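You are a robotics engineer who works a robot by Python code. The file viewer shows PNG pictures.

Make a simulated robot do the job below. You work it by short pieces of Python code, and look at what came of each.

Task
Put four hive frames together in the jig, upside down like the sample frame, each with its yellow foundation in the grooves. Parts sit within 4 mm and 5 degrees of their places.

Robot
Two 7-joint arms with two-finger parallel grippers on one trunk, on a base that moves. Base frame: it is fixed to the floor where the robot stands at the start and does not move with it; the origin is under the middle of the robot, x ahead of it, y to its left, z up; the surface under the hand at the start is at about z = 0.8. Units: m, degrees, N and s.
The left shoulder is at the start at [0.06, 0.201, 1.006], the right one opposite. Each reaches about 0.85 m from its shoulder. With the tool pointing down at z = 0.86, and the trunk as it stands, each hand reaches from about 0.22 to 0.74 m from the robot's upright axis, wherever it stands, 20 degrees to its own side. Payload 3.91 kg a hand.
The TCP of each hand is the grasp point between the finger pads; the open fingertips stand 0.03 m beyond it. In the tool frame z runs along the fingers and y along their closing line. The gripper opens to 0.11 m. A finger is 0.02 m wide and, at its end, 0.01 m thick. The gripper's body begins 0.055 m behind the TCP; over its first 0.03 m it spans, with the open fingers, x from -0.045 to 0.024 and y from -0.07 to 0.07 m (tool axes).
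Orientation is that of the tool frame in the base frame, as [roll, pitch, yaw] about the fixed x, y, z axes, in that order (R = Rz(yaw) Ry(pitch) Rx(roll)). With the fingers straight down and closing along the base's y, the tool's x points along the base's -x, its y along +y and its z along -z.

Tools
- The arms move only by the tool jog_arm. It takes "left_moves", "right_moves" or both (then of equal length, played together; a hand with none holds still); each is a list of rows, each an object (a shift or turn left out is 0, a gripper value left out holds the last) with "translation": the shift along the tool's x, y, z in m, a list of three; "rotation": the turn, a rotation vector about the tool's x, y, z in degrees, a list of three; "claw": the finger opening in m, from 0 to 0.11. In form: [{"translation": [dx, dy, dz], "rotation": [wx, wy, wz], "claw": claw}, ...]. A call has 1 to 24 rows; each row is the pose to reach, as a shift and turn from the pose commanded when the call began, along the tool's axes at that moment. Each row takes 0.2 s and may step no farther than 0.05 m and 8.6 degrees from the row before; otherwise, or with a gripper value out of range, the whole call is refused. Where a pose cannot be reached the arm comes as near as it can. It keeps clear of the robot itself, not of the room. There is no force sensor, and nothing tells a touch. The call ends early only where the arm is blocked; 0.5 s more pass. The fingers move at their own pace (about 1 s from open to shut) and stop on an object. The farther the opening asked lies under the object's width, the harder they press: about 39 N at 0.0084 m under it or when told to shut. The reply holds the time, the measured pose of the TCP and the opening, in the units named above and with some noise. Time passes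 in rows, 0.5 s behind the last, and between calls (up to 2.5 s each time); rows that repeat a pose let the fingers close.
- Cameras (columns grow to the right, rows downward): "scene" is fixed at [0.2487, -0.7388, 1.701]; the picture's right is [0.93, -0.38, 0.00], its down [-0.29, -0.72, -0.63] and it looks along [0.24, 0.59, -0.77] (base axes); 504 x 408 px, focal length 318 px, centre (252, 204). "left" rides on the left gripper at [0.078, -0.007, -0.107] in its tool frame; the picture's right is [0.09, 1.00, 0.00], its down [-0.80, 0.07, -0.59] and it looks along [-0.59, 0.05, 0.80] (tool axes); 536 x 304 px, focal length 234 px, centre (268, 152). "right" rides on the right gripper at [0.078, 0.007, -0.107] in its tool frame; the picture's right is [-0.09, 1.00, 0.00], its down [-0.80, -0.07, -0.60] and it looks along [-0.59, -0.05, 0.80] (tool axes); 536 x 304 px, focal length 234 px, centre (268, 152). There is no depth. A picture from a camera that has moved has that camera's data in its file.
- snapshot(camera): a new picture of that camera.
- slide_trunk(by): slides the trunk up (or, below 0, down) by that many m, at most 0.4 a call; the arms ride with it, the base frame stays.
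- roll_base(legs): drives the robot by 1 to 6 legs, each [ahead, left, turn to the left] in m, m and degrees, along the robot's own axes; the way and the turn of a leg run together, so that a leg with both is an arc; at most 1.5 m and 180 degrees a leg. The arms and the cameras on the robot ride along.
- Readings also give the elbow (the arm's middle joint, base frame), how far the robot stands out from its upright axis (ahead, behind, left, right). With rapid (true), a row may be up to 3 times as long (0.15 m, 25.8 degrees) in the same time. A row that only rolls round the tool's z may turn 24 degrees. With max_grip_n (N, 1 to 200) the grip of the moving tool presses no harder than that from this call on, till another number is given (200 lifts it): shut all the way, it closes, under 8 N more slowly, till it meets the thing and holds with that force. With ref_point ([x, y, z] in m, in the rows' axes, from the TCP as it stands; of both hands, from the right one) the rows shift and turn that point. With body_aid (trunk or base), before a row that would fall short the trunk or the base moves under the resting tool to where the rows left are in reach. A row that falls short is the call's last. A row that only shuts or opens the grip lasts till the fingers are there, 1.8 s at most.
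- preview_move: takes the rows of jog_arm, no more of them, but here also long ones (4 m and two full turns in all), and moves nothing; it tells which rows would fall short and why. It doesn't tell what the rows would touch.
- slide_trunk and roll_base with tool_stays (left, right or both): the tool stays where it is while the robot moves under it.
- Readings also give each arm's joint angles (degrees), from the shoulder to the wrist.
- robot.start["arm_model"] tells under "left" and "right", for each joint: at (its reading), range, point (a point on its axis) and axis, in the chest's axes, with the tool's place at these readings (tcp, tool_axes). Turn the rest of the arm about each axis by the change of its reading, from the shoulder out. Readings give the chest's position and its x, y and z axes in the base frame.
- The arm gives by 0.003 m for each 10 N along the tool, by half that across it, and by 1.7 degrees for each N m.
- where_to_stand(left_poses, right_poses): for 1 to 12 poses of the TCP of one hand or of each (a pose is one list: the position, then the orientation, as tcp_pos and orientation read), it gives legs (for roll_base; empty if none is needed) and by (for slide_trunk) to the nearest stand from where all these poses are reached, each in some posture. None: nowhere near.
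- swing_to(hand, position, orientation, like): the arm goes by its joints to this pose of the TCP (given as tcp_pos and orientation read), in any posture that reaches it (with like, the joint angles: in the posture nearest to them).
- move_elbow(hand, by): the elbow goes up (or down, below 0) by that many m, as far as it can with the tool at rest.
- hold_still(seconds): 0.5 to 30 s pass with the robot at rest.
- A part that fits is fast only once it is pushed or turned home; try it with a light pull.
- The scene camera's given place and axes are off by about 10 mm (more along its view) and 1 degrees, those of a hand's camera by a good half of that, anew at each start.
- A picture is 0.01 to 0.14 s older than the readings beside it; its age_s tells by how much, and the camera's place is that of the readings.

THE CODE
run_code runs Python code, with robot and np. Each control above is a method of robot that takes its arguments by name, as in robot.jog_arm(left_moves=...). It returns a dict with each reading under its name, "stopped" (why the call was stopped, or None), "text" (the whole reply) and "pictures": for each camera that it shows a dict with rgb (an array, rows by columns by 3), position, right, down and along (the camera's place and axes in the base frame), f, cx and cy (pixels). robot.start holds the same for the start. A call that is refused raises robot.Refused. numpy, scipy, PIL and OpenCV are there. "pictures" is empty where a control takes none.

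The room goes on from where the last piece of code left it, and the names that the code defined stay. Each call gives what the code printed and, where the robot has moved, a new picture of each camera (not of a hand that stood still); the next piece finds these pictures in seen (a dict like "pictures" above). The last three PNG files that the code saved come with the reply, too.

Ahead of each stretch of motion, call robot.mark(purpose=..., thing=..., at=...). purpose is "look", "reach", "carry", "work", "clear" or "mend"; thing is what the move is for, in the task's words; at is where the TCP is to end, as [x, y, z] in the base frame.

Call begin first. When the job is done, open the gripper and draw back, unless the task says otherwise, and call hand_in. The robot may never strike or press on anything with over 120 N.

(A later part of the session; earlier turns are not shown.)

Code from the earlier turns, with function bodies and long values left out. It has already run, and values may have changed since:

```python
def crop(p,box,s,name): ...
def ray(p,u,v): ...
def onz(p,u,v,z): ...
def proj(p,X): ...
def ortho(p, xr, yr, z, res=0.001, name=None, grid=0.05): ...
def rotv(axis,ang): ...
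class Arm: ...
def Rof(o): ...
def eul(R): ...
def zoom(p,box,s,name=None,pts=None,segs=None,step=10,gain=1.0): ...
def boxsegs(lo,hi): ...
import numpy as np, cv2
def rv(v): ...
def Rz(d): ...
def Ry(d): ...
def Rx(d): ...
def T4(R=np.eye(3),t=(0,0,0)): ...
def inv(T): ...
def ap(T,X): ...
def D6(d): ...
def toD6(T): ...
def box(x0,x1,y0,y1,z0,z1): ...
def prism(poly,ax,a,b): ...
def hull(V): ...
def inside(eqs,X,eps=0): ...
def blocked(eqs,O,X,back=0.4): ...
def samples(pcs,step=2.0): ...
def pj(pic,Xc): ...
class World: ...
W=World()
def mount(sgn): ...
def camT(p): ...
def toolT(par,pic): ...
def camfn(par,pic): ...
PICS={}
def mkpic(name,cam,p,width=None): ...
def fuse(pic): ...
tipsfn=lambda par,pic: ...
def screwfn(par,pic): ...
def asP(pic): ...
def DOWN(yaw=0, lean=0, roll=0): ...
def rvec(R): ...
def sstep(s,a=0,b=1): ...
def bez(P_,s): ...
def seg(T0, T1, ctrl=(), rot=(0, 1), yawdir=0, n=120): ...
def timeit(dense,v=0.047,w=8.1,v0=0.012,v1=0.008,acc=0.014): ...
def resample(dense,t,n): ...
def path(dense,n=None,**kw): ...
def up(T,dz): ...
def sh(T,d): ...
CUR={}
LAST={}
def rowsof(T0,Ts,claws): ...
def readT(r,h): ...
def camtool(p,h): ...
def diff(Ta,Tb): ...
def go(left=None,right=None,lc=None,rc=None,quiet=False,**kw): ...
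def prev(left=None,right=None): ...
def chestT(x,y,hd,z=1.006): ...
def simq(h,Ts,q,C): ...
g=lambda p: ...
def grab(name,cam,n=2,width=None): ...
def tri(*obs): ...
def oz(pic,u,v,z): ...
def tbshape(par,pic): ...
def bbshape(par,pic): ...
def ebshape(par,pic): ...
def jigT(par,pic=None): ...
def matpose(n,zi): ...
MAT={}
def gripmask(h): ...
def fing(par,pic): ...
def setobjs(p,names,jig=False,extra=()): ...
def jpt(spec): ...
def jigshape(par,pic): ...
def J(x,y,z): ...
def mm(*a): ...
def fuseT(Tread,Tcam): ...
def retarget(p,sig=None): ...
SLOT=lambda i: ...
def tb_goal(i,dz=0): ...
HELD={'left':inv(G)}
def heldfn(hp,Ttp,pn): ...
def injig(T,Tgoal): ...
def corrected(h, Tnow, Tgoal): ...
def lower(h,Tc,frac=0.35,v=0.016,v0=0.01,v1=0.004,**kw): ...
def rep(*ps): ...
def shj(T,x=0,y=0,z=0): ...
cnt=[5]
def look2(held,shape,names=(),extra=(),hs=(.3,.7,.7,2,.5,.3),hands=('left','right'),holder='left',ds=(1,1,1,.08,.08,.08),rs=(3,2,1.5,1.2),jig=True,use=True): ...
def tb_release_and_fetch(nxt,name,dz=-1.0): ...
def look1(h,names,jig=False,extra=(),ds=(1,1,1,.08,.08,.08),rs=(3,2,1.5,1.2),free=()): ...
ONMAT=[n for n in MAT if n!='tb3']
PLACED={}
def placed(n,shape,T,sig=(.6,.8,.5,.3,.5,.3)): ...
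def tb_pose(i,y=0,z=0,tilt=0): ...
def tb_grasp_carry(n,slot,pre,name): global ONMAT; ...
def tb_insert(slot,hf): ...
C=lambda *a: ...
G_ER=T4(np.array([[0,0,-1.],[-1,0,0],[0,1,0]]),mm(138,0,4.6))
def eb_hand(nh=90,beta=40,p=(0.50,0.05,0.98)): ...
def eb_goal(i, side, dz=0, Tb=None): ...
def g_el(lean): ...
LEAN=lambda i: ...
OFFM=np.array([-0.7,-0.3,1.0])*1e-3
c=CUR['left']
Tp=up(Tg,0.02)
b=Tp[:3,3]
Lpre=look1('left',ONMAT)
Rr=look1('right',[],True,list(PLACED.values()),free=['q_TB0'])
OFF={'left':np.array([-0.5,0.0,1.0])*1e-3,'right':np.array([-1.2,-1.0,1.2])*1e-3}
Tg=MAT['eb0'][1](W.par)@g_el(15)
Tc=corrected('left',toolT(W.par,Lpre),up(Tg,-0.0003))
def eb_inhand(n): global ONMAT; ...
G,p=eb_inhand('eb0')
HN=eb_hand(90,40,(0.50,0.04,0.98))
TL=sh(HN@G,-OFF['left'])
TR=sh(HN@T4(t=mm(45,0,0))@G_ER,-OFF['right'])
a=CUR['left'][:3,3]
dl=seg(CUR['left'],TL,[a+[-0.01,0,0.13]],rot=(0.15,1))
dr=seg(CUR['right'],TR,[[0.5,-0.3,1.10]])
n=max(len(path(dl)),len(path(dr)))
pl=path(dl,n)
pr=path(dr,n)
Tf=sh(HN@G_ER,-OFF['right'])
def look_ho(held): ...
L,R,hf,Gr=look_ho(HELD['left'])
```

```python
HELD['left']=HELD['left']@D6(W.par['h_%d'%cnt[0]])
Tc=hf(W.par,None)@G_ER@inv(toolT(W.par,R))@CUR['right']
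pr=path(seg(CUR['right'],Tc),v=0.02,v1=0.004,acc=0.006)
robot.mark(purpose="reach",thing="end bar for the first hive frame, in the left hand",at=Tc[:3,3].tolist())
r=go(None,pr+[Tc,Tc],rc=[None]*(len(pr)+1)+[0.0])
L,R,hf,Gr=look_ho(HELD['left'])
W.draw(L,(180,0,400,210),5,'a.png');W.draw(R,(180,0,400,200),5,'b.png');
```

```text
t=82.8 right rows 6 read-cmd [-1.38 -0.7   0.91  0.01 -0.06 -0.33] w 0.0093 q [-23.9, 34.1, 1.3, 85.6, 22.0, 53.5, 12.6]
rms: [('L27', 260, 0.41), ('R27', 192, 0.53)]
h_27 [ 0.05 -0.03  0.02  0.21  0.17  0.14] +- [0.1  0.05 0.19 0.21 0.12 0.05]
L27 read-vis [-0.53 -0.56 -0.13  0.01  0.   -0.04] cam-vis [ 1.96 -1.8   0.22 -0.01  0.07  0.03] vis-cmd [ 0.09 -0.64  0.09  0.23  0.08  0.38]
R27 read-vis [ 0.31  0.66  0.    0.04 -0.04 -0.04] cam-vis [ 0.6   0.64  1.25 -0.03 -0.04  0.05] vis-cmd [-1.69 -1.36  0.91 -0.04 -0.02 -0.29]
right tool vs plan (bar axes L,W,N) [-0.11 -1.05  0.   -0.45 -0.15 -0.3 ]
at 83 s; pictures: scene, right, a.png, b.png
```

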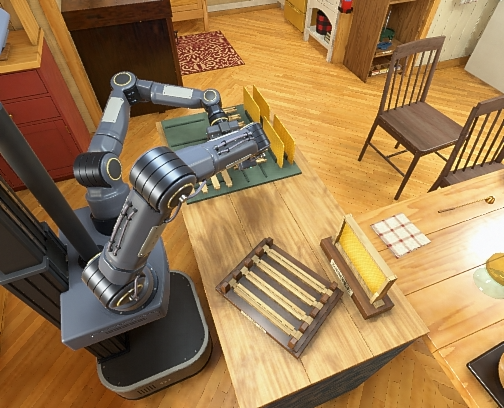

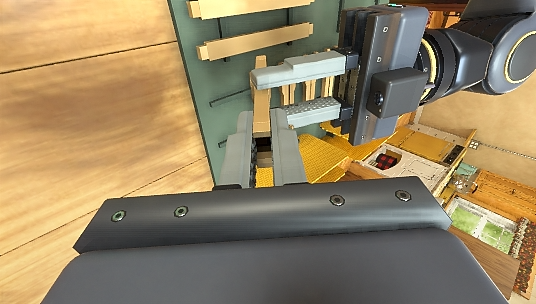

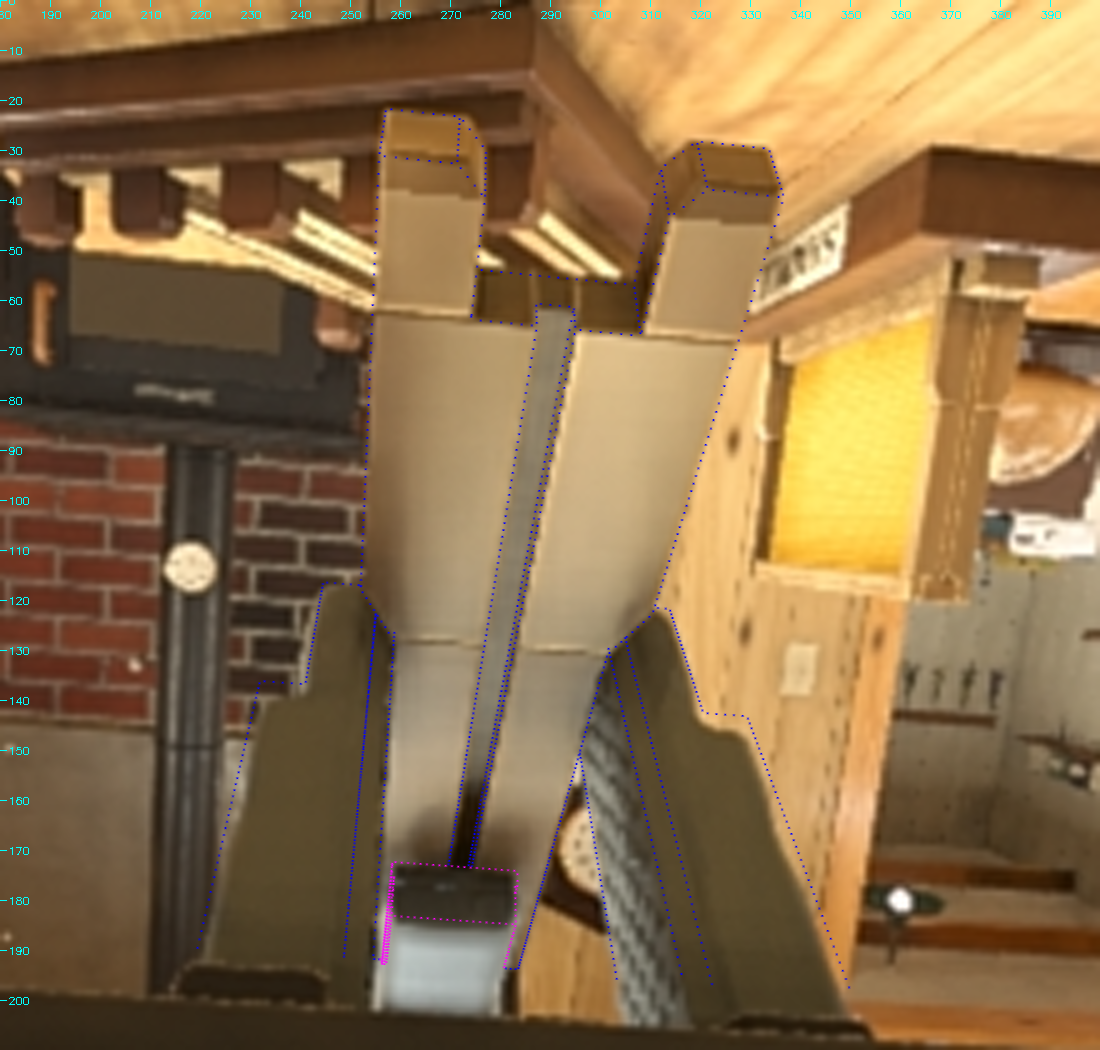

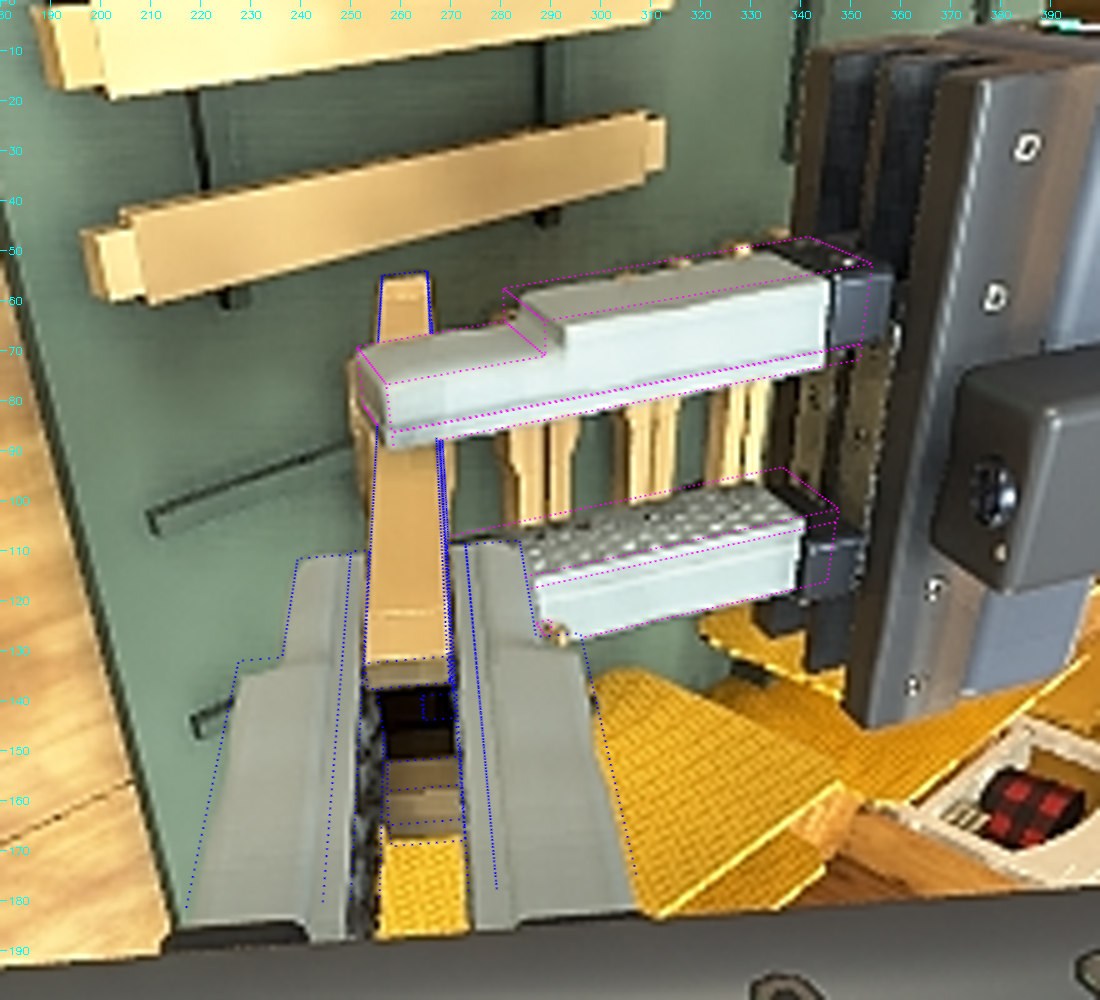

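```python
def ebshape(par,pic):
    f,s1,s2,n,L,ww,wn,gf,gn,t,g,gd,c1,c2,c3=par['eb']; c4=par['eb2'][0]; o=[]
    for s_ in (1,-1):
        S=np.array([1,s_])
        o.append(np.vstack([box(c1,f,s_*gf,s_*ww,0,t),[[0,s_*y,z] for y in (gf+c1,ww) for z in (c4,t-c4)]]))
        o.append(prism(np.array([(f,g),(f,ww),(s1,ww),(s2,wn),(s2,g)])*S,2,0,t))
        o.append(prism(np.array([(s2,g),(s2,wn),(n,wn),(n,g)])*S,2,0,t))
        o.append(prism(np.array([(n,gn),(n,wn),(L,wn),(L,gn+c2),(L-c3,gn)])*S,2,0,t))
    o.append(box(f,n,-g,g,0,t-gd))
    return o
W.shapes['eb']=ebshape; W.add('eb2',[0.8],[0.5])
EP=[PICS[n] for n in ['L2','L3b','L8','L10','L23','L25','L26','R26','L27','R27','R1','L0']]
W.fit(EP,['eb','eb2','zmat','g_eb0','h_26','h_27']+['p_eb%d'%i for i in range(8)]+['d_'+p['name'] for p in EP if p['name'] in('L23','L25','L26','R26','L27','R27')],rs=(1.5,1.2),thr=6)
W.show(['eb','eb2','zmat','g_eb0','h_26','h_27'])
Gr=inv(hf(W.par,None))@toolT(W.par,R); print(diff(Gr,G_ER).round(2))
W.draw(L,(230,10,360,140),8,'a.png');
```

```text
rms: [('L2', 2707, 0.18), ('L3b', 2168, 0.21), ('L8', 2045, 0.17), ('L10', 1625, 0.19), ('L23', 1254, 0.2), ('L25', 1026, 0.18), ('L26', 291, 0.52), ('R26', 248, 0.31), ('L27', 261, 0.49), ('R27', 173, 0.43), ('R1', 2832, 0.18), ('L0', 2992, 0.19)]
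eb [ 14.2   50.29  57.88 130.3  140.14  17.59  13.64   8.2    8.12   9.47   1.93   4.     2.41   1.67   3.05] +- [0.04 0.12 0.13 0.12 0.12 0.02 0.02 0.02 0.08 0.02 0.01 0.   0.05 0.14 0.23]
eb2 [1.13] +- [0.05]
zmat [817.78 818.03 817.72] +- [0.01 0.09 0.07]
g_eb0 [-0.55 -0.32 -0.04 -0.2  -0.11 -0.58] +- [0.15 0.13 0.23 0.35 0.12 0.08]
h_26 [ 0.32 -0.97 -0.04  0.09  0.02 -0.22] +- [0.11 0.05 0.2  0.21 0.1  0.05]
h_27 [-0.08 -0.06  0.04  0.11  0.17  0.15] +- [0.11 0.05 0.21 0.24 0.13 0.05]
[ 0.64 -1.58  0.16 -0.3  -0.13 -0.32]
at 83 s; pictures: a.png
```

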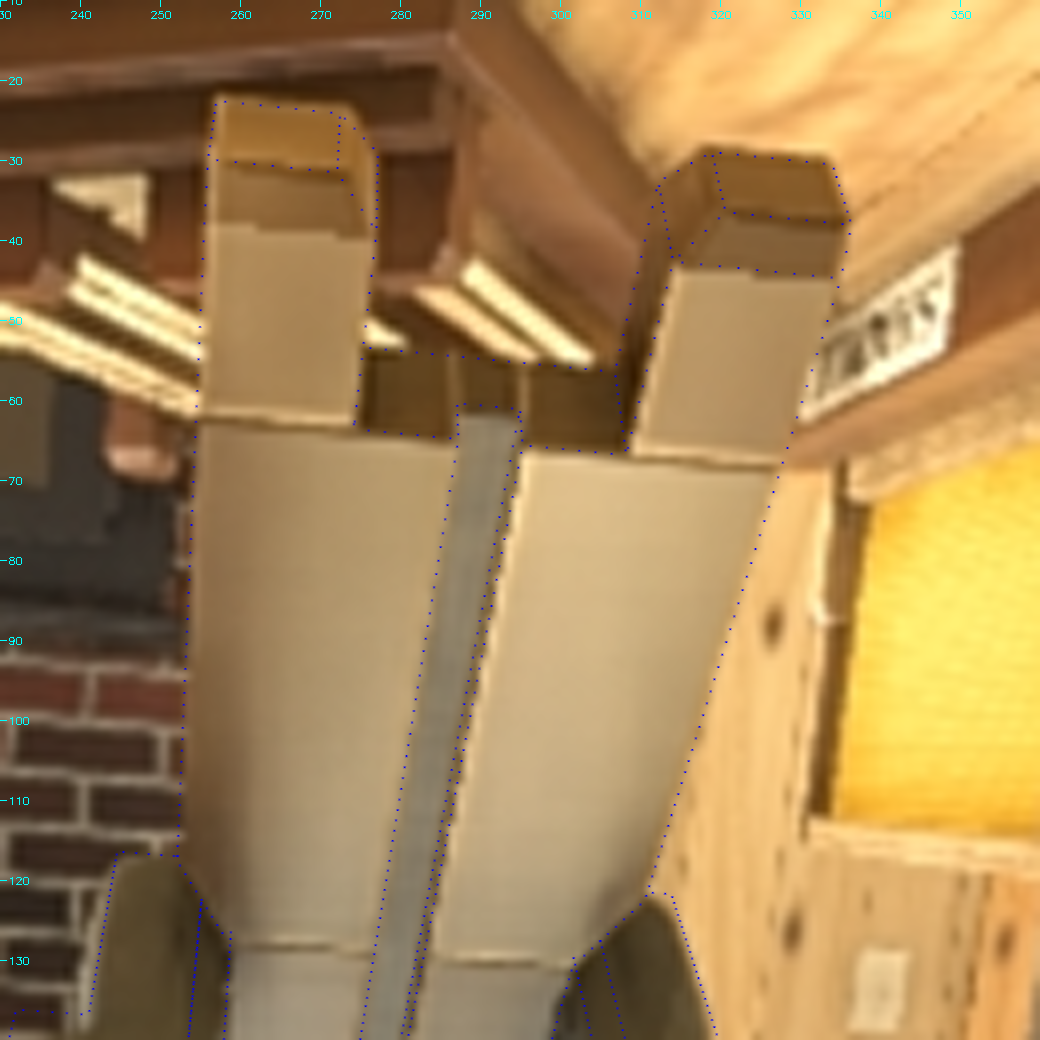

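```python
TH=4.75
G_ER=T4(G_ER[:3,:3],mm(138,0,TH))
def eb_goal(i,side,dz=0,dy=0,dx=0):
    N=np.array([0,-side,0.]); L=np.array([0,0,1.]); R=np.stack([L,np.cross(N,L),N],1)
    yc=side*(W.par['tb'][0]+W.par['tb'][1])/2; q=W.par['q_TB%d'%i]
    return jigT(W.par)@T4(t=mm(SLOT(i),0,0))@T4(Rz(q[5]),mm(-q[0],-q[1],0))@T4(R,mm(dx,yc+side*TH+dy,dz))
def clean_gr(Gr):
    d=diff(Gr,G_ER); return T4(Rz(d[5])@G_ER[:3,:3],G_ER[:3,3]+mm(d[0],d[1],0))
def eb_part(Gr,slot,side,nxt,name,hover=41):
    HELD['right']=inv(Gr)
    robot.mark(purpose="carry",thing=name,at=(eb_goal(slot,side)@Gr)[:3,3].tolist())
    go([CUR['left']],lc=[0.048],quiet=True)
    Th=sh(eb_goal(slot,side,hover,side*0.3)@Gr,-OFF['right']); a=CUR['right'][:3,3]; b=Th[:3,3]
    jy=jigT(W.par)[:3,1]
    if side<0: dr=seg(CUR['right'],Th,[a+[0,-0.06,0.03],b+jy*0.08+[0,0,0.04]],rot=(0.05,0.85))
    else: dr=seg(CUR['right'],Th,[a+[0,-0.07,0.05],b+jy*0.03+[0,0,0.06]],rot=(0.05,1.0),yawdir=-1)
    if nxt is None: dl=nxt_path()
    else:
        i=int(nxt[2]); Tp=up(sh(MAT[nxt][1](W.par)@g_el(LEAN(i)),-OFF['left']),0.02); c=CUR['left']
        dl=seg(c,Tp,[c[:3,3]-0.07*c[:3,2],Tp[:3,3]+[-0.02,0,0.08]],rot=(0.1,0.95))
    n=max(len(path(dl)),len(path(dr,w=8.4))); pl=path(dl,n); pr=path(dr,n,w=8.4)
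    return pl,pr
Gr=clean_gr(T4(Gr[:3,:3],Gr[:3,3]+mm(-0.3,0.3,0)))
def chk(pr,held):
    Ji=inv(jigT(W.par))
    for T in pr[1::2]: print((ap(Ji@T@held,mm(0,0,TH))*1e3).round(),(Ji@T)[:3,3]*1e3//1)
pl,pr=eb_part(Gr,3,-1,'eb1',"right end bar of the first hive frame")
chk(pr,HELD['right']); prev(pl,pr)
```

```text
[216. 376. 110.] [178. 299. 218.]
[185. 307. 105.] [159. 240. 223.]
[155. 227.  96.] [139. 174. 223.]
[128. 144.  86.] [120. 108. 219.]
[107.  61.  75.] [103.  41. 212.]
[ 91. -20.  63.] [ 89. -26. 201.]
[ 81. -80.  50.] [ 80. -81. 188.]
[  79. -105.   40.] [  78. -106.  178.]
every row is in reach
at 84 s; pictures: scene, left
```

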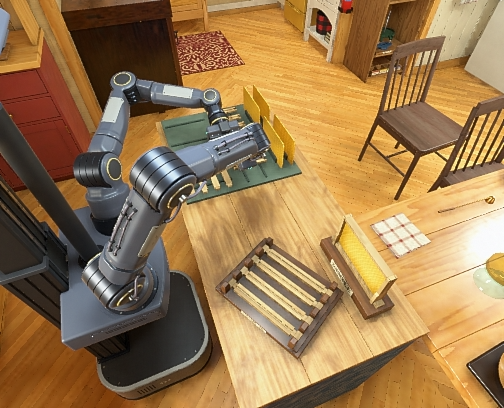

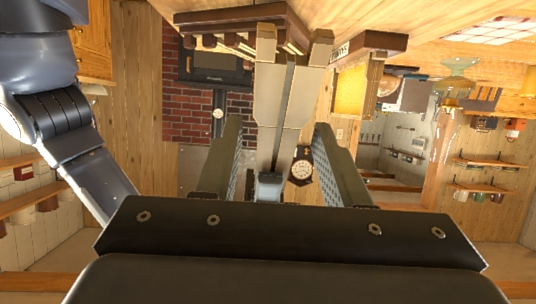

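```python
r=go(pl,pr)
def look_eb(slot,side,hs=(.8,.8,.15,.15,.15,.5),rs=(3,2,1.5,1.2)):
    cnt[0]+=1; k=cnt[0]; R=grab('R%d'%k,'right',3)
    # in-hand freedom about the grasp point
    W.add('h_%d'%k,np.zeros(6),hs); held=HELD['right']; P0=T4(t=mm(122,0,TH)); P1=inv(P0)
    hf=lambda par,pic=None: toolT(par,R)@held@P0@D6(par['h_%d'%k])@P1
    setobjs(R,[],True,[('eb',hf,True)]+list(PLACED.values())); W.prior['d_'+R['name']][1][:]=[1,1,1,.08,.08,.08]
    W.fit([R],['d_'+R['name'],'h_%d'%k],rs=rs,thr=6); W.show(['h_%d'%k]); rep(R)
    Tn=hf(W.par); print('end bar vs goal (jig axes)',injig(Tn@T4(t=mm(0,0,TH)),eb_goal(slot,side)@T4(t=mm(0,0,TH))))
    return R,hf
R,hf=look_eb(3,-1)
W.draw(R,None,3,'a.png');W.draw(R,(210,20,320,130),9,'b.png');
```

```text
t=88.1 left rows 16 read-cmd [ 0.41 -0.68  3.1  -0.1  -0.2  -0.18] w 0.0478 q [10.2, 40.5, 13.0, 87.3, -40.7, 43.5, 21.7]
t=88.1 right rows 16 read-cmd [ 0.24 -2.41  0.79 -0.01  0.02 -0.17] w 0.0093 q [4.3, 39.0, -10.7, 54.6, -12.8, 82.2, -38.3]
rms: [('R28', 1276, 0.26)]
h_28 [-0.36  0.46  0.08  0.09 -0.05 -0.25] +- [0.43 0.3  0.06 0.14 0.06 0.15]
R28 read-vis [-0.34 -0.56 -0.03  0.08 -0.1  -0.02] cam-vis [ 0.37  0.11  2.2  -0.03 -0.16  0.03] vis-cmd [ 0.58 -1.85  0.82 -0.08  0.12 -0.14]
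end bar vs goal (jig axes) [ 1.84 -1.95 40.26 -0.07 -0.1  -0.05]
at 88 s; pictures: scene, right, left, a.png, b.png
```

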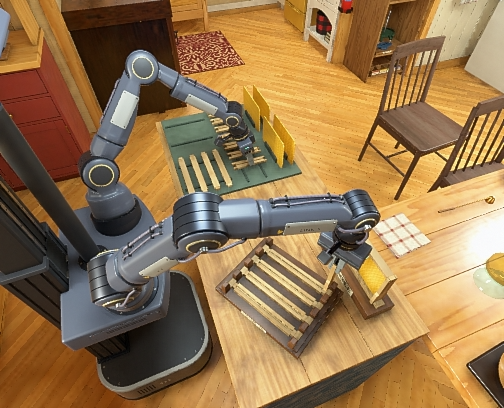

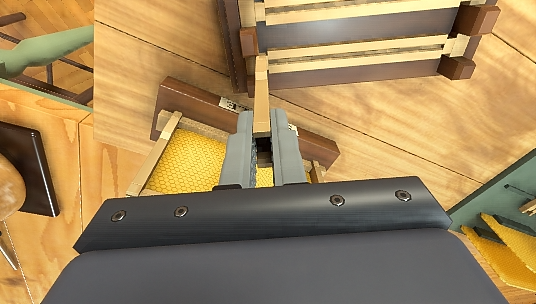

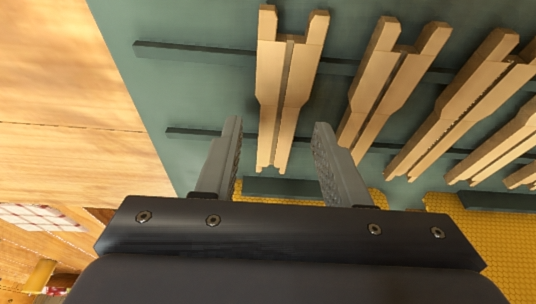

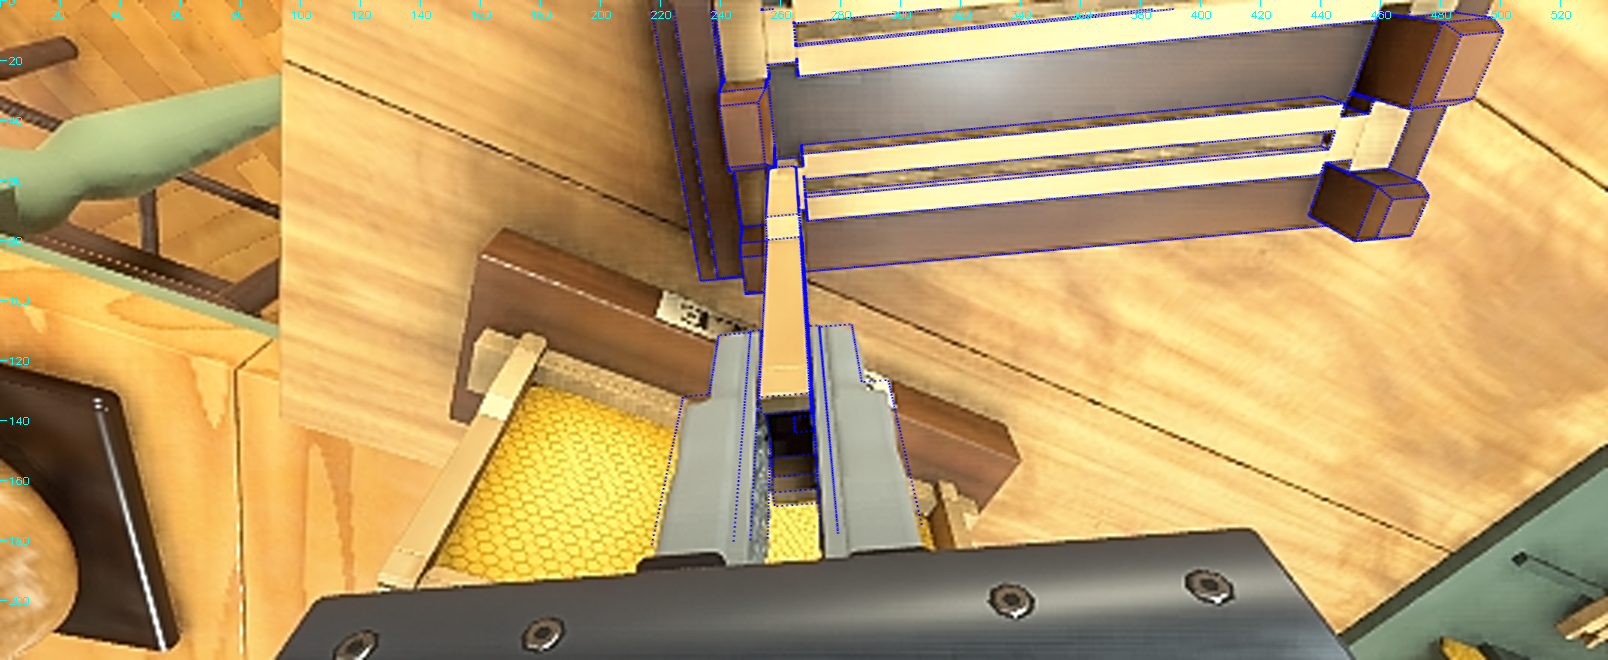

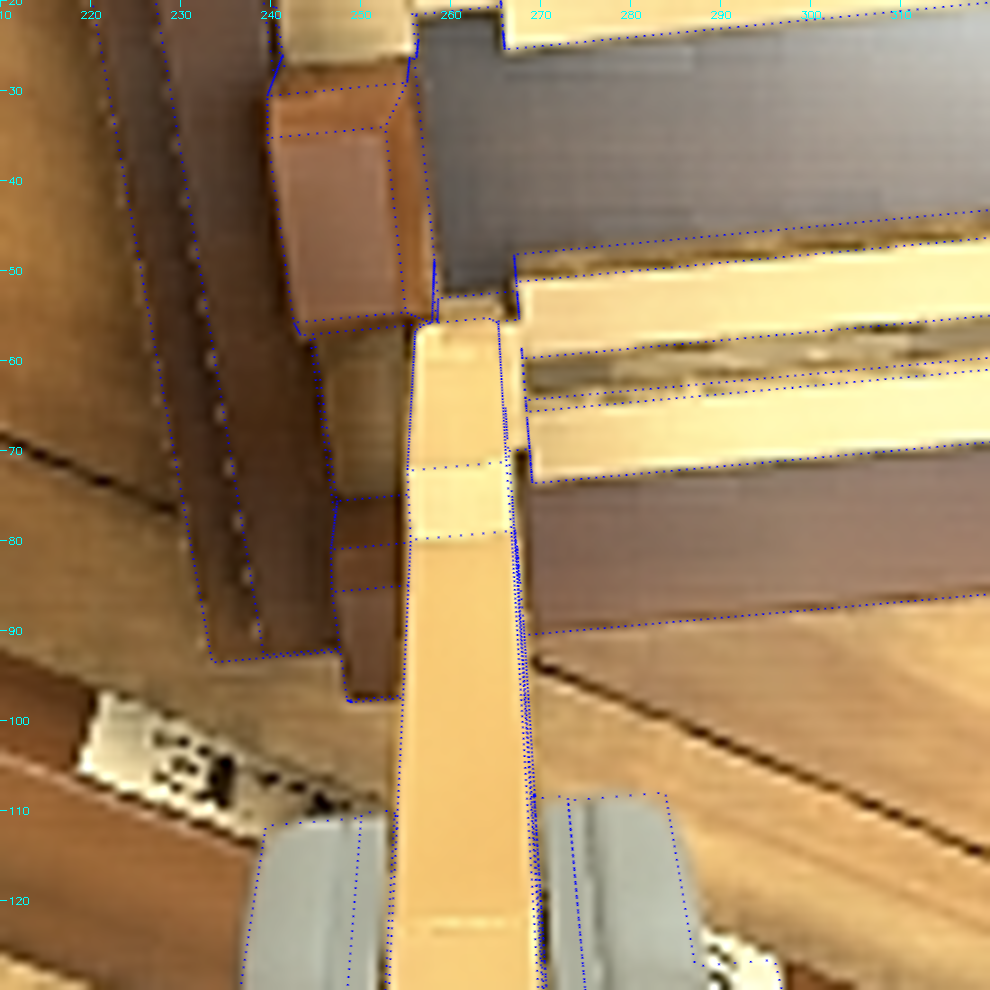

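```python
def left_pick_rows(n):
    Lp=look1('left',ONMAT); i=int(n[2])
    Tc=corrected('left',toolT(W.par,Lp),up(MAT[n][1](W.par)@g_el(LEAN(i)),-0.0003))
    pl=lower('left',Tc,frac=0.6,v1=0.003); return pl+[Tc,Tc],[None]*(len(pl)+1)+[0.0]
k=cnt[0]; Tn=hf(W.par); HELD['right']=inv(toolT(W.par,R))@Tn
pl,lc=left_pick_rows('eb1')
C=lambda dz,dy=0,dx=0:corrected('right',Tn,eb_goal(3,-1,dz,dy,dx))
pr=[C(38),C(32),C(25),C(19),C(16.5)]
r=go(pl,pr,lc=lc)
R,hf=look_eb(3,-1,hs=(.2,.2,.1,.1,.1,.3))
W.draw(R,(210,20,320,130),9,'b.png');
```

```text
rms: [('L29', 1282, 0.2)]
L29 read-vis [ 0.47 -0.39  1.14 -0.03 -0.04 -0.09] cam-vis [ 1.91 -2.11 -0.56  0.02  0.01 -0.11] vis-cmd [-0.06 -0.29  1.96 -0.07 -0.15 -0.09]
t=89.7 left rows 5 read-cmd [-0.14 -1.07  1.87 -0.16  0.05  0.13] w 0.0258 q [10.8, 42.7, 12.7, 87.7, -42.8, 41.5, 23.6]
t=89.7 right rows 5 read-cmd [-1.54 -1.57  0.84 -0.02 -0.11 -0.22] w 0.0093 q [4.8, 38.8, -10.8, 59.1, -12.9, 77.9, -37.8]
rms: [('R30', 1320, 0.26)]
h_30 [ 0.01 -0.02  0.01  0.03  0.07 -0.  ] +- [0.16 0.12 0.05 0.1  0.05 0.1 ]
R30 read-vis [ 0.   -0.69  0.29  0.1  -0.07 -0.01] cam-vis [-0.02  0.19  1.23  0.09 -0.09 -0.02] vis-cmd [-1.54 -0.88  0.55 -0.12 -0.04 -0.2 ]
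end bar vs goal (jig axes) [-1.16  1.73 16.24 -0.03 -0.13 -0.03]
at 90 s; pictures: scene, right, left, b.png
```

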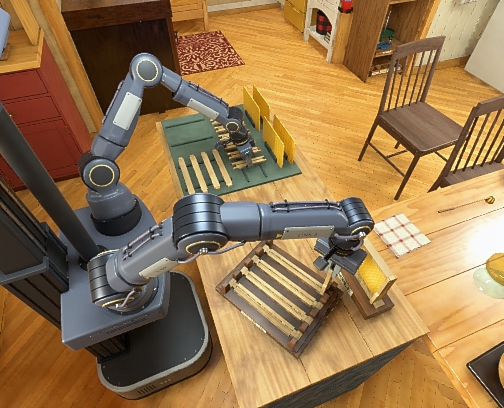

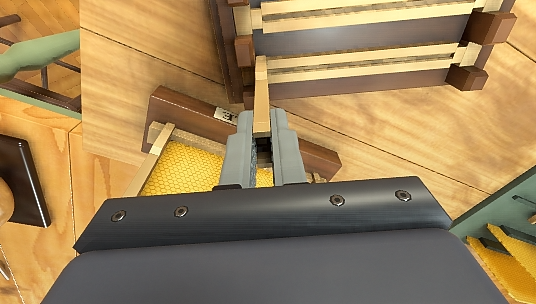

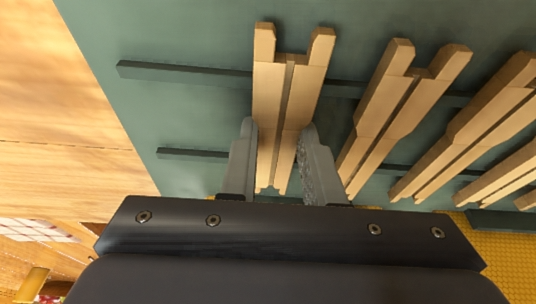

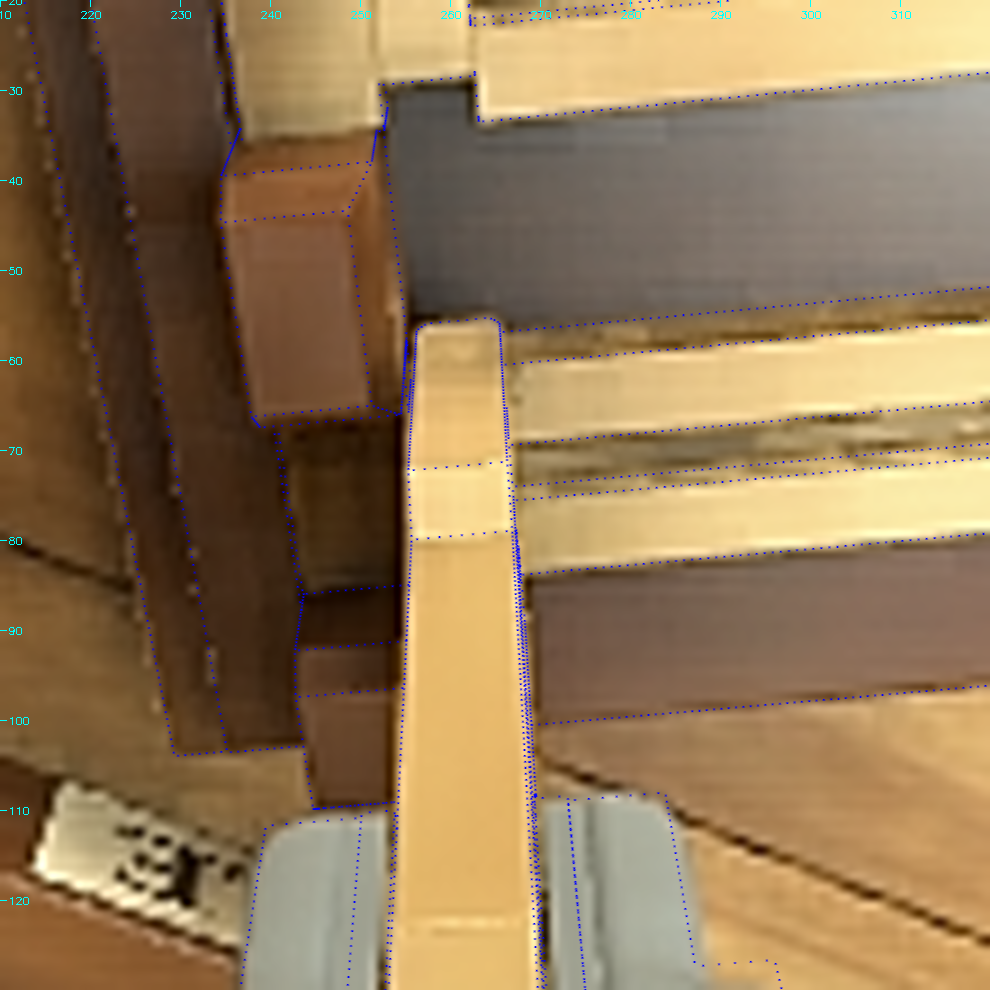

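```python
Tn=hf(W.par)
C=lambda dz,dy=0,dx=0:corrected('right',Tn,eb_goal(3,-1,dz,dy,dx))
robot.mark(purpose="work",thing="right end bar of the first hive frame, pressed onto the top bar",at=(eb_goal(3,-1)@inv(HELD['right']))[:3,3].tolist())
r=go(None,[C(16,-0.2),C(14.5,-0.2),C(12,-0.2),C(8,-0.1),C(4),C(0)])
R,hf=look_eb(3,-1,hs=(1,.3,.1,.1,.1,.7))
W.draw(R,(210,20,320,130),9,'b.png');
```

```text
t=91.3 right rows 6 read-cmd [-2.27 -1.52  0.28  0.   -0.23 -0.24] w 0.0093 q [5.6, 40.1, -10.7, 59.7, -12.7, 75.9, -38.0]
rms: [('R31', 1297, 0.33)]
h_31 [-0.09  0.05  0.03  0.03  0.01 -0.02] +- [0.34 0.22 0.05 0.1  0.06 0.13]
R31 read-vis [-0.9  -0.06 -0.19 -0.12 -0.16  0.01] cam-vis [ 0.22  0.44  1.3  -0.03 -0.19 -0.05] vis-cmd [-1.37 -1.47  0.47  0.12 -0.08 -0.25]
end bar vs goal (jig axes) [ 0.34 -0.22 -0.17  0.14 -0.16 -0.05]
at 91 s; pictures: scene, right, b.png
```

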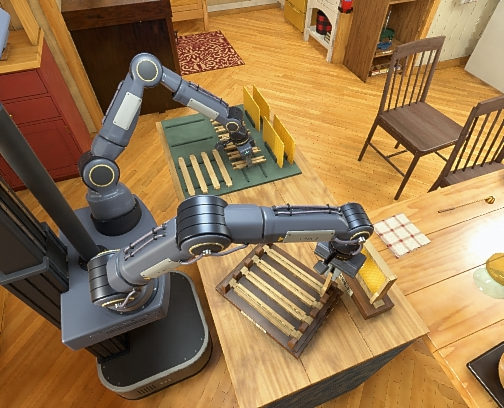

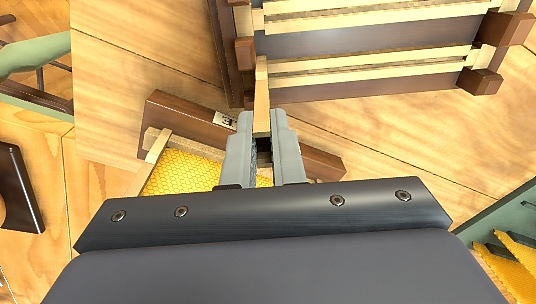

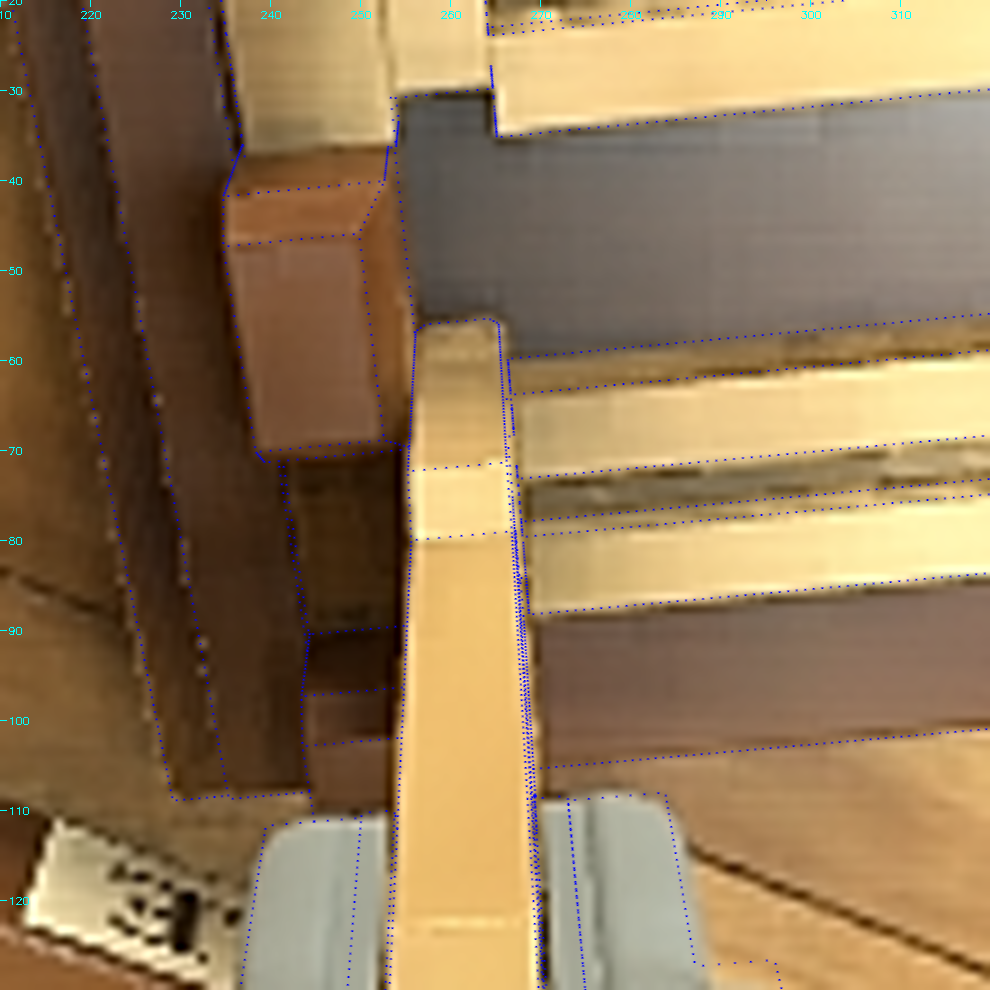

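```python
c0=CUR['right'].copy()
r=go(None,[up(c0,-0.004),up(c0,-0.008),up(c0,-0.010)])
R,hf=look_eb(3,-1,hs=(1,.3,.1,.1,.1,.7))
W.draw(R,(210,20,320,130),9,'b.png');
```

```text
t=92.1 right rows 3 read-cmd [-1.47 -0.22 10.68 -0.18 -0.1  -0.34] w 0.0093 q [5.6, 40.5, -10.7, 59.3, -12.8, 76.0, -37.9]
rms: [('R32', 1299, 0.33)]
h_32 [-0.1   0.05 -0.    0.03  0.01  0.01] +- [0.34 0.22 0.05 0.1  0.06 0.14]
R32 read-vis [-0.27  0.71  0.62 -0.07 -0.07 -0.03] cam-vis [ 1.43  1.69  1.06 -0.07 -0.13  0.08] vis-cmd [-1.2  -0.93 10.06 -0.11 -0.04 -0.32]
end bar vs goal (jig axes) [ 0.33 -0.31 -0.6  -0.05  0.01 -0.11]
at 92 s; pictures: scene, b.png
```

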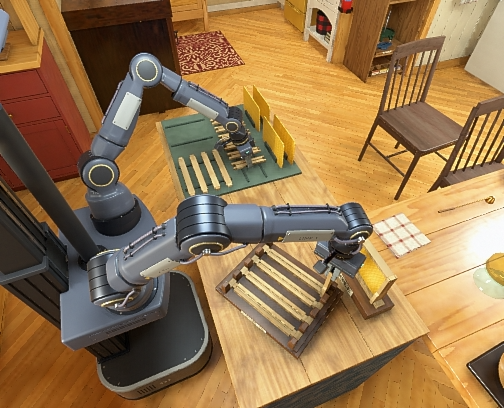

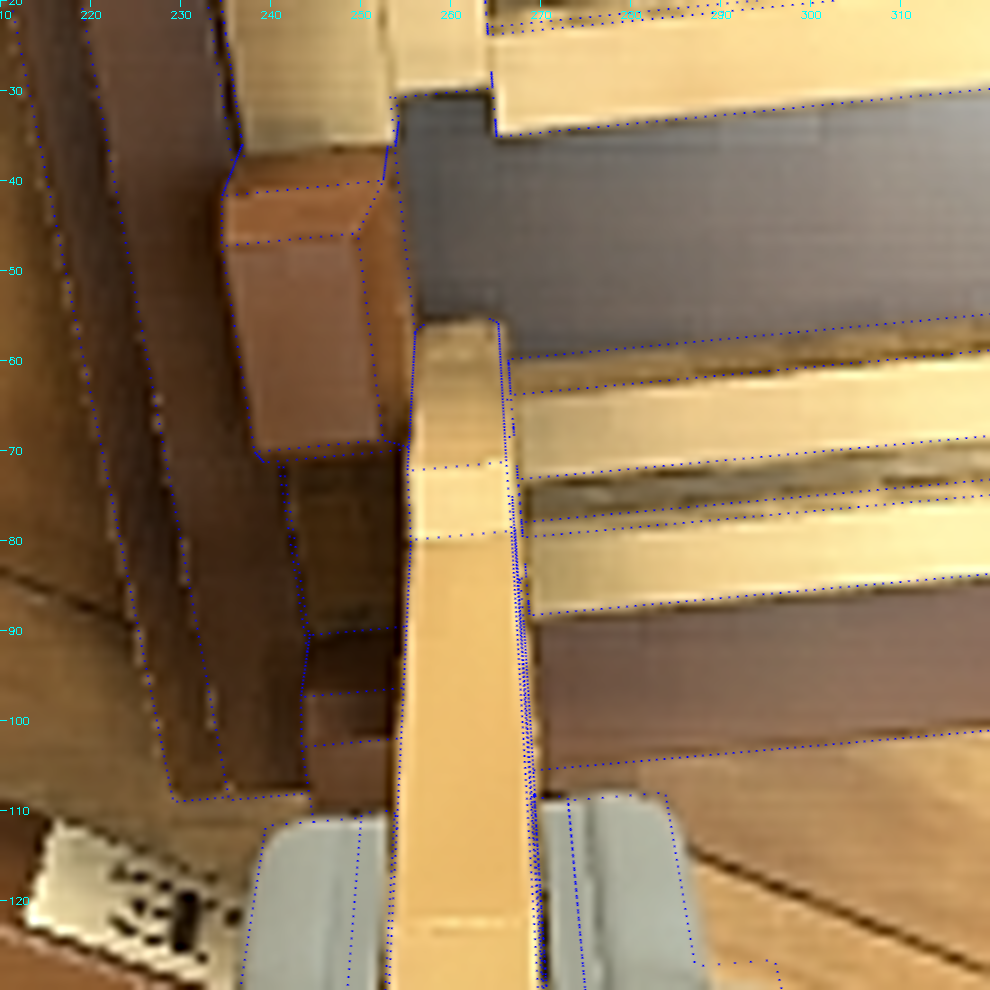

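```python
r=go(None,[up(c0,-0.002),up(c0,0.005)])
R,hf=look_eb(3,-1,hs=(1,.3,.1,.1,.1,.7))
W.add('q_test',W.par['q_TB3'],[.5,.5,3,2,.5,.3]); Tl=inv(jigT(W.par))@tb_goal(3)
R['objs']=[o for o in R['objs'] if o[1] is not PLACED['TB3'][1]]+[('tb',lambda par,pic=None:jigT(par)@Tl@D6(par['q_test']),True)]
W.fit([R],['q_test','d_'+R['name']],rs=(3,2,1.5)); W.show(['q_test','q_TB3'])
W.draw(R,(210,20,500,130),5,'b.png');
```

```text
t=92.9 right rows 2 read-cmd [-2.07 -0.42  0.68 -0.13 -0.19 -0.24] w 0.0093 q [5.2, 39.7, -10.7, 59.5, -12.9, 76.5, -37.8]
rms: [('R33', 1294, 0.36)]
h_33 [-0.06  0.02  0.03  0.05  0.01  0.08] +- [0.33 0.22 0.05 0.1  0.06 0.12]
R33 read-vis [-1.27  0.13  1.34 -0.05 -0.12  0.05] cam-vis [-1.21  0.6   2.46 -0.08 -0.23  0.03] vis-cmd [-0.79 -0.55 -0.66 -0.08 -0.07 -0.29]
end bar vs goal (jig axes) [ 0.8  -0.1   3.73 -0.04  0.03 -0.07]
rms: [('R33', 1243, 0.25)]
q_test [-0.59  0.06 -0.53 -0.19  0.04  0.25] +- [0.21 0.42 0.58 0.34 0.31 0.11]
q_TB3 [0.01 0.5  0.44 0.01 0.29 0.  ] +-
at 93 s; pictures: scene, right, b.png
```

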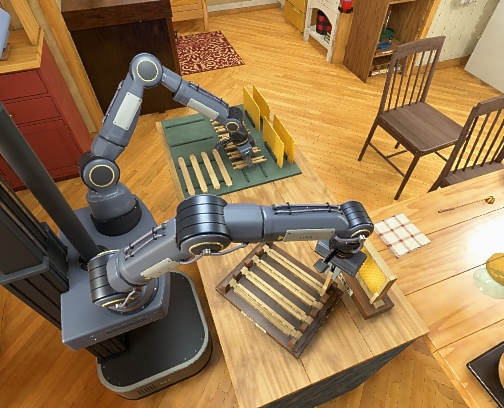

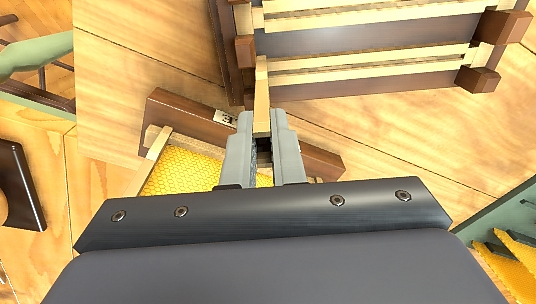

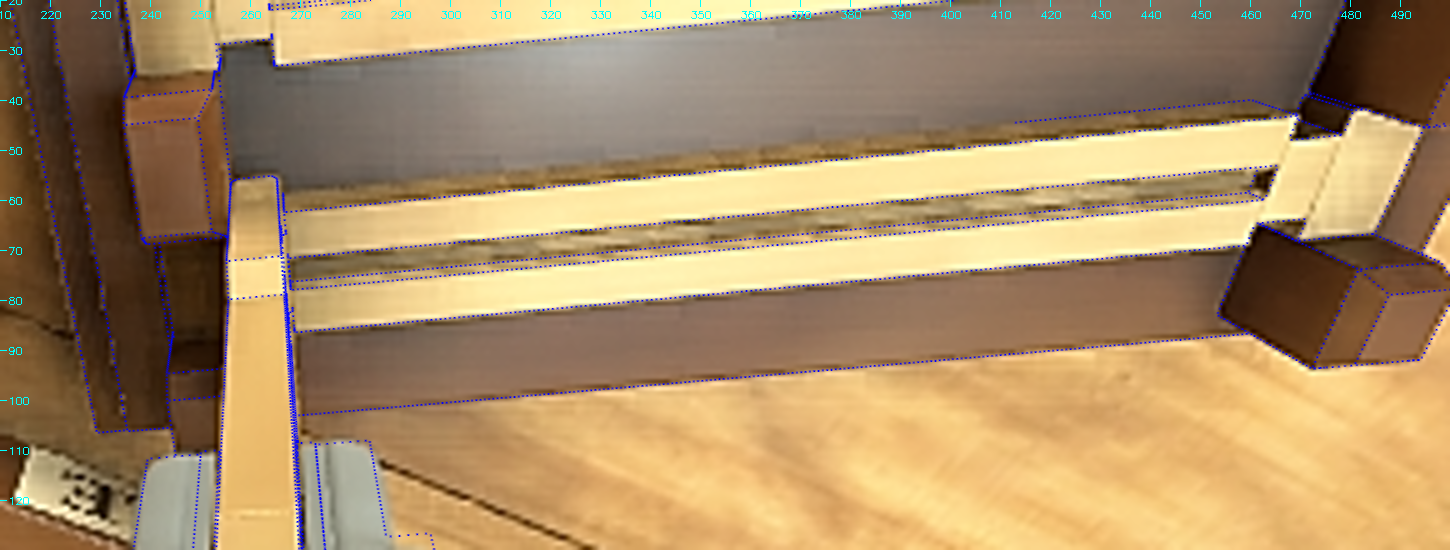

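```python
r=go(None,[up(c0,0.0005),up(c0,-0.003),up(c0,-0.002),up(c0,-0.002)],rc=[None,None,None,0.03])
W.par['q_TB3'][:]=[-0.45,0.3,0.3,0,0.2,0.2]
def eb_placed(slot,side):
    n='EB%d%s'%(slot,'R' if side<0 else 'L')
    placed(n,'eb',eb_goal(slot,side),(.4,.7,.7,.7,1,.7)); return n
n=eb_placed(3,-1)
Rr=look1('right',[],True,list(PLACED.values()),free=['q_'+n,'q_TB3']); W.show(['q_'+n,'q_TB3'])
W.draw(Rr,(200,20,340,190),6,'b.png');
```

```text
t=94.2 right rows 4 read-cmd [-0.87 -1.32 -0.12 -0.18 -0.1  -0.24] w 0.0297 q [5.5, 40.2, -10.7, 59.9, -12.9, 75.6, -37.7]
rms: [('R34', 1349, 0.24)]
R34 read-vis [-0.6  -1.36 -0.38  0.01 -0.06  0.03] cam-vis [-0.07  0.32  0.45 -0.   -0.12 -0.02] vis-cmd [-0.26  0.04  0.26 -0.19 -0.05 -0.27]
q_EB3R [ 0.05  0.26 -0.17  0.29 -0.13  0.09] +- [0.33 0.22 0.17 0.24 0.09 0.14]
q_TB3 [-0.89 -0.2  -0.22 -0.02 -0.32  0.04] +- [0.15 0.44 0.38 0.22 0.3  0.08]
at 94 s; pictures: scene, right, b.png
```

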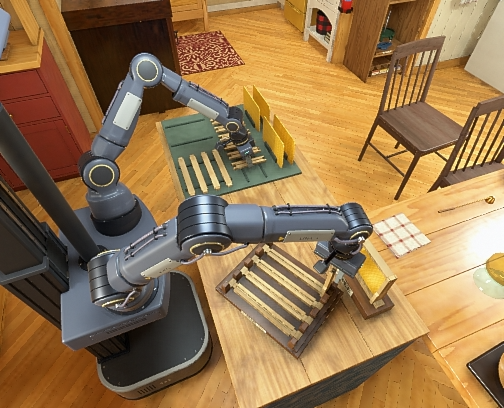

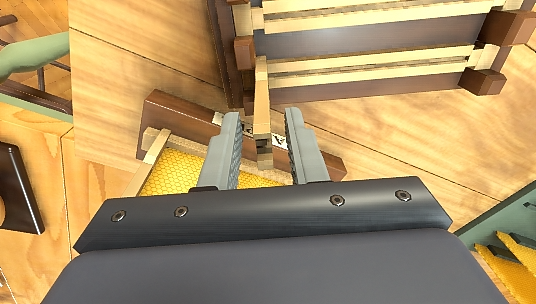

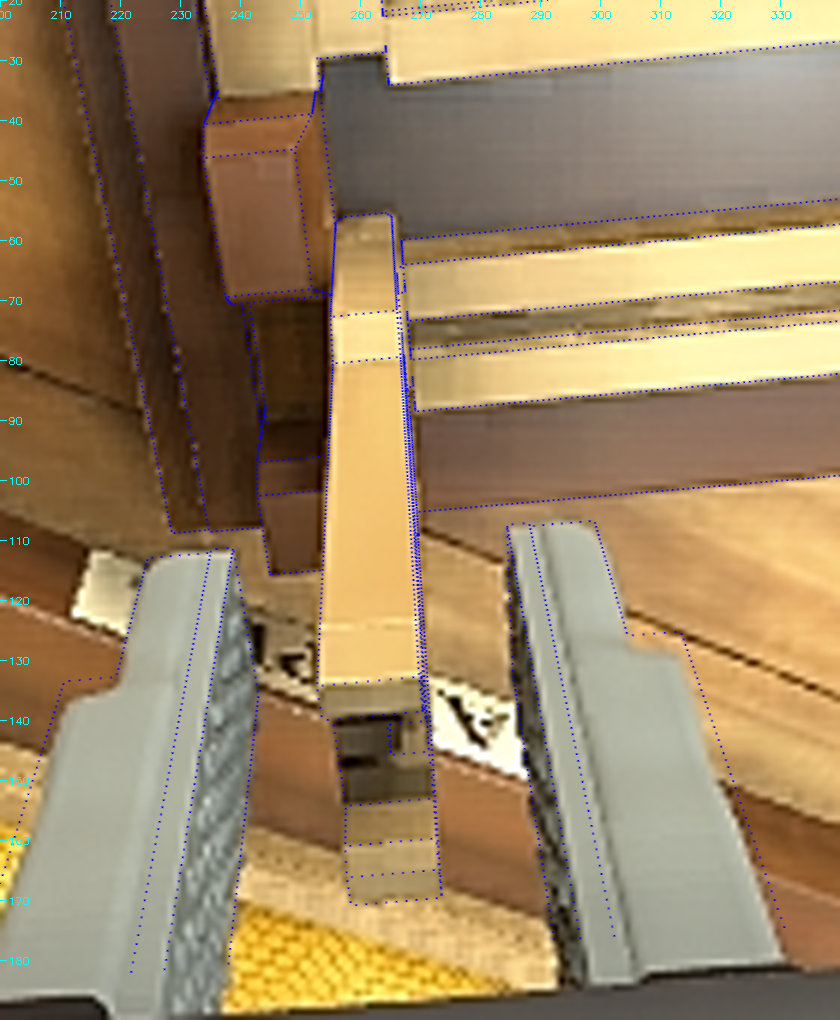

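```python
OFFH={'left':np.array([0.5,-1.0,0.7])*1e-3,'right':np.array([-1.3,-1.4,1.2])*1e-3}
def line(T0,T1,n=20): return seg(T0,T1,n=n)
def handover(n,name,yawdir=0,dry=False):
    G,p=eb_inhand(n) if n in ONMAT else (inv(HELD['left']),None)
    G=T4(G[:3,:3],G[:3,3]*[1,0,1]); HELD['left']=inv(G)
    assert 0.024<LAST['r']['left_width']<0.028
    H=eb_hand(90,40+(LEAN(int(n[2]))-15)*0.5,(0.50,0.04,0.98))
    TL=sh(H@G,-OFFH['left']); Tf=sh(H@G_ER,-OFFH['right']); Lx=H[:3,0]; TR=sh(Tf,0.045*Lx)
    a=CUR['left'][:3,3]; dl=seg(CUR['left'],TL,[a+[-0.01,0,0.13]],rot=(0.15,1))
    c=CUR['right']; c1=up(c,0.036)
    dr=line(c,c1)+seg(c1,TR,[c1[:3,3]+[0,0,0.05],TR[:3,3]+0.05*Lx],rot=(0.0,0.97),yawdir=yawdir)[1:]+line(TR,Tf)[1:]
    kw=dict(w=8.4,v1=0.004,acc=0.008)
    nl=len(path(dl,acc=0.01,v1=0.005)); nr=max(len(path(dr,**kw)),nl+3)
    pr=path(dr,nr,**kw); pl=path(dl,max(nl,nr-4),acc=0.01,v1=0.005)
    if dry:
        print(nl,nr); prev(pl+[pl[-1]]*(nr-len(pl)),pr); return pl,pr
    robot.mark(purpose="carry",thing=name+", to the right hand",at=TL[:3,3].tolist())
    go(pl,pr+[Tf],rc=[None]*len(pr)+[0.0])
    L,R,hf,Gr=look_ho(HELD['left'])
    assert 0.008<LAST['r']['right_width']<0.011
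    return clean_gr(Gr),L,R
pl,pr=handover('eb1',"right end bar of the second hive frame",dry=True)
for i in range(len(pr)-8,len(pr)):
    B=pl[min(i,len(pl)-1)]@HELD['left']; print((ap(inv(B)@pr[i],mm(0,0,30))*1e3).round())
```

```text
rms: [('L35', 1066, 0.19)]
L35 read-vis [-1.52 -0.4   0.88 -0.08  0.03 -0.05] cam-vis [ 0.92 -1.83 -0.11 -0.03  0.01  0.02] vis-cmd [-0.02 -0.07  1.18 -0.08  0.02  0.17]
grasp vs plan [ 1.13  0.43 -1.16 -0.22  0.26 -0.22] [-1.06 -0.64 -0.01  0.21 -0.08  0.49]
17 20
every row is in reach
[250. -61. -44.]
[218. -33. -30.]
[188. -15. -12.]
[161.  -5.   2.]
[138.   2.   5.]
[123.   2.   5.]
[113.   2.   5.]
[107.   2.   5.]
at 94 s; pictures: scene
```

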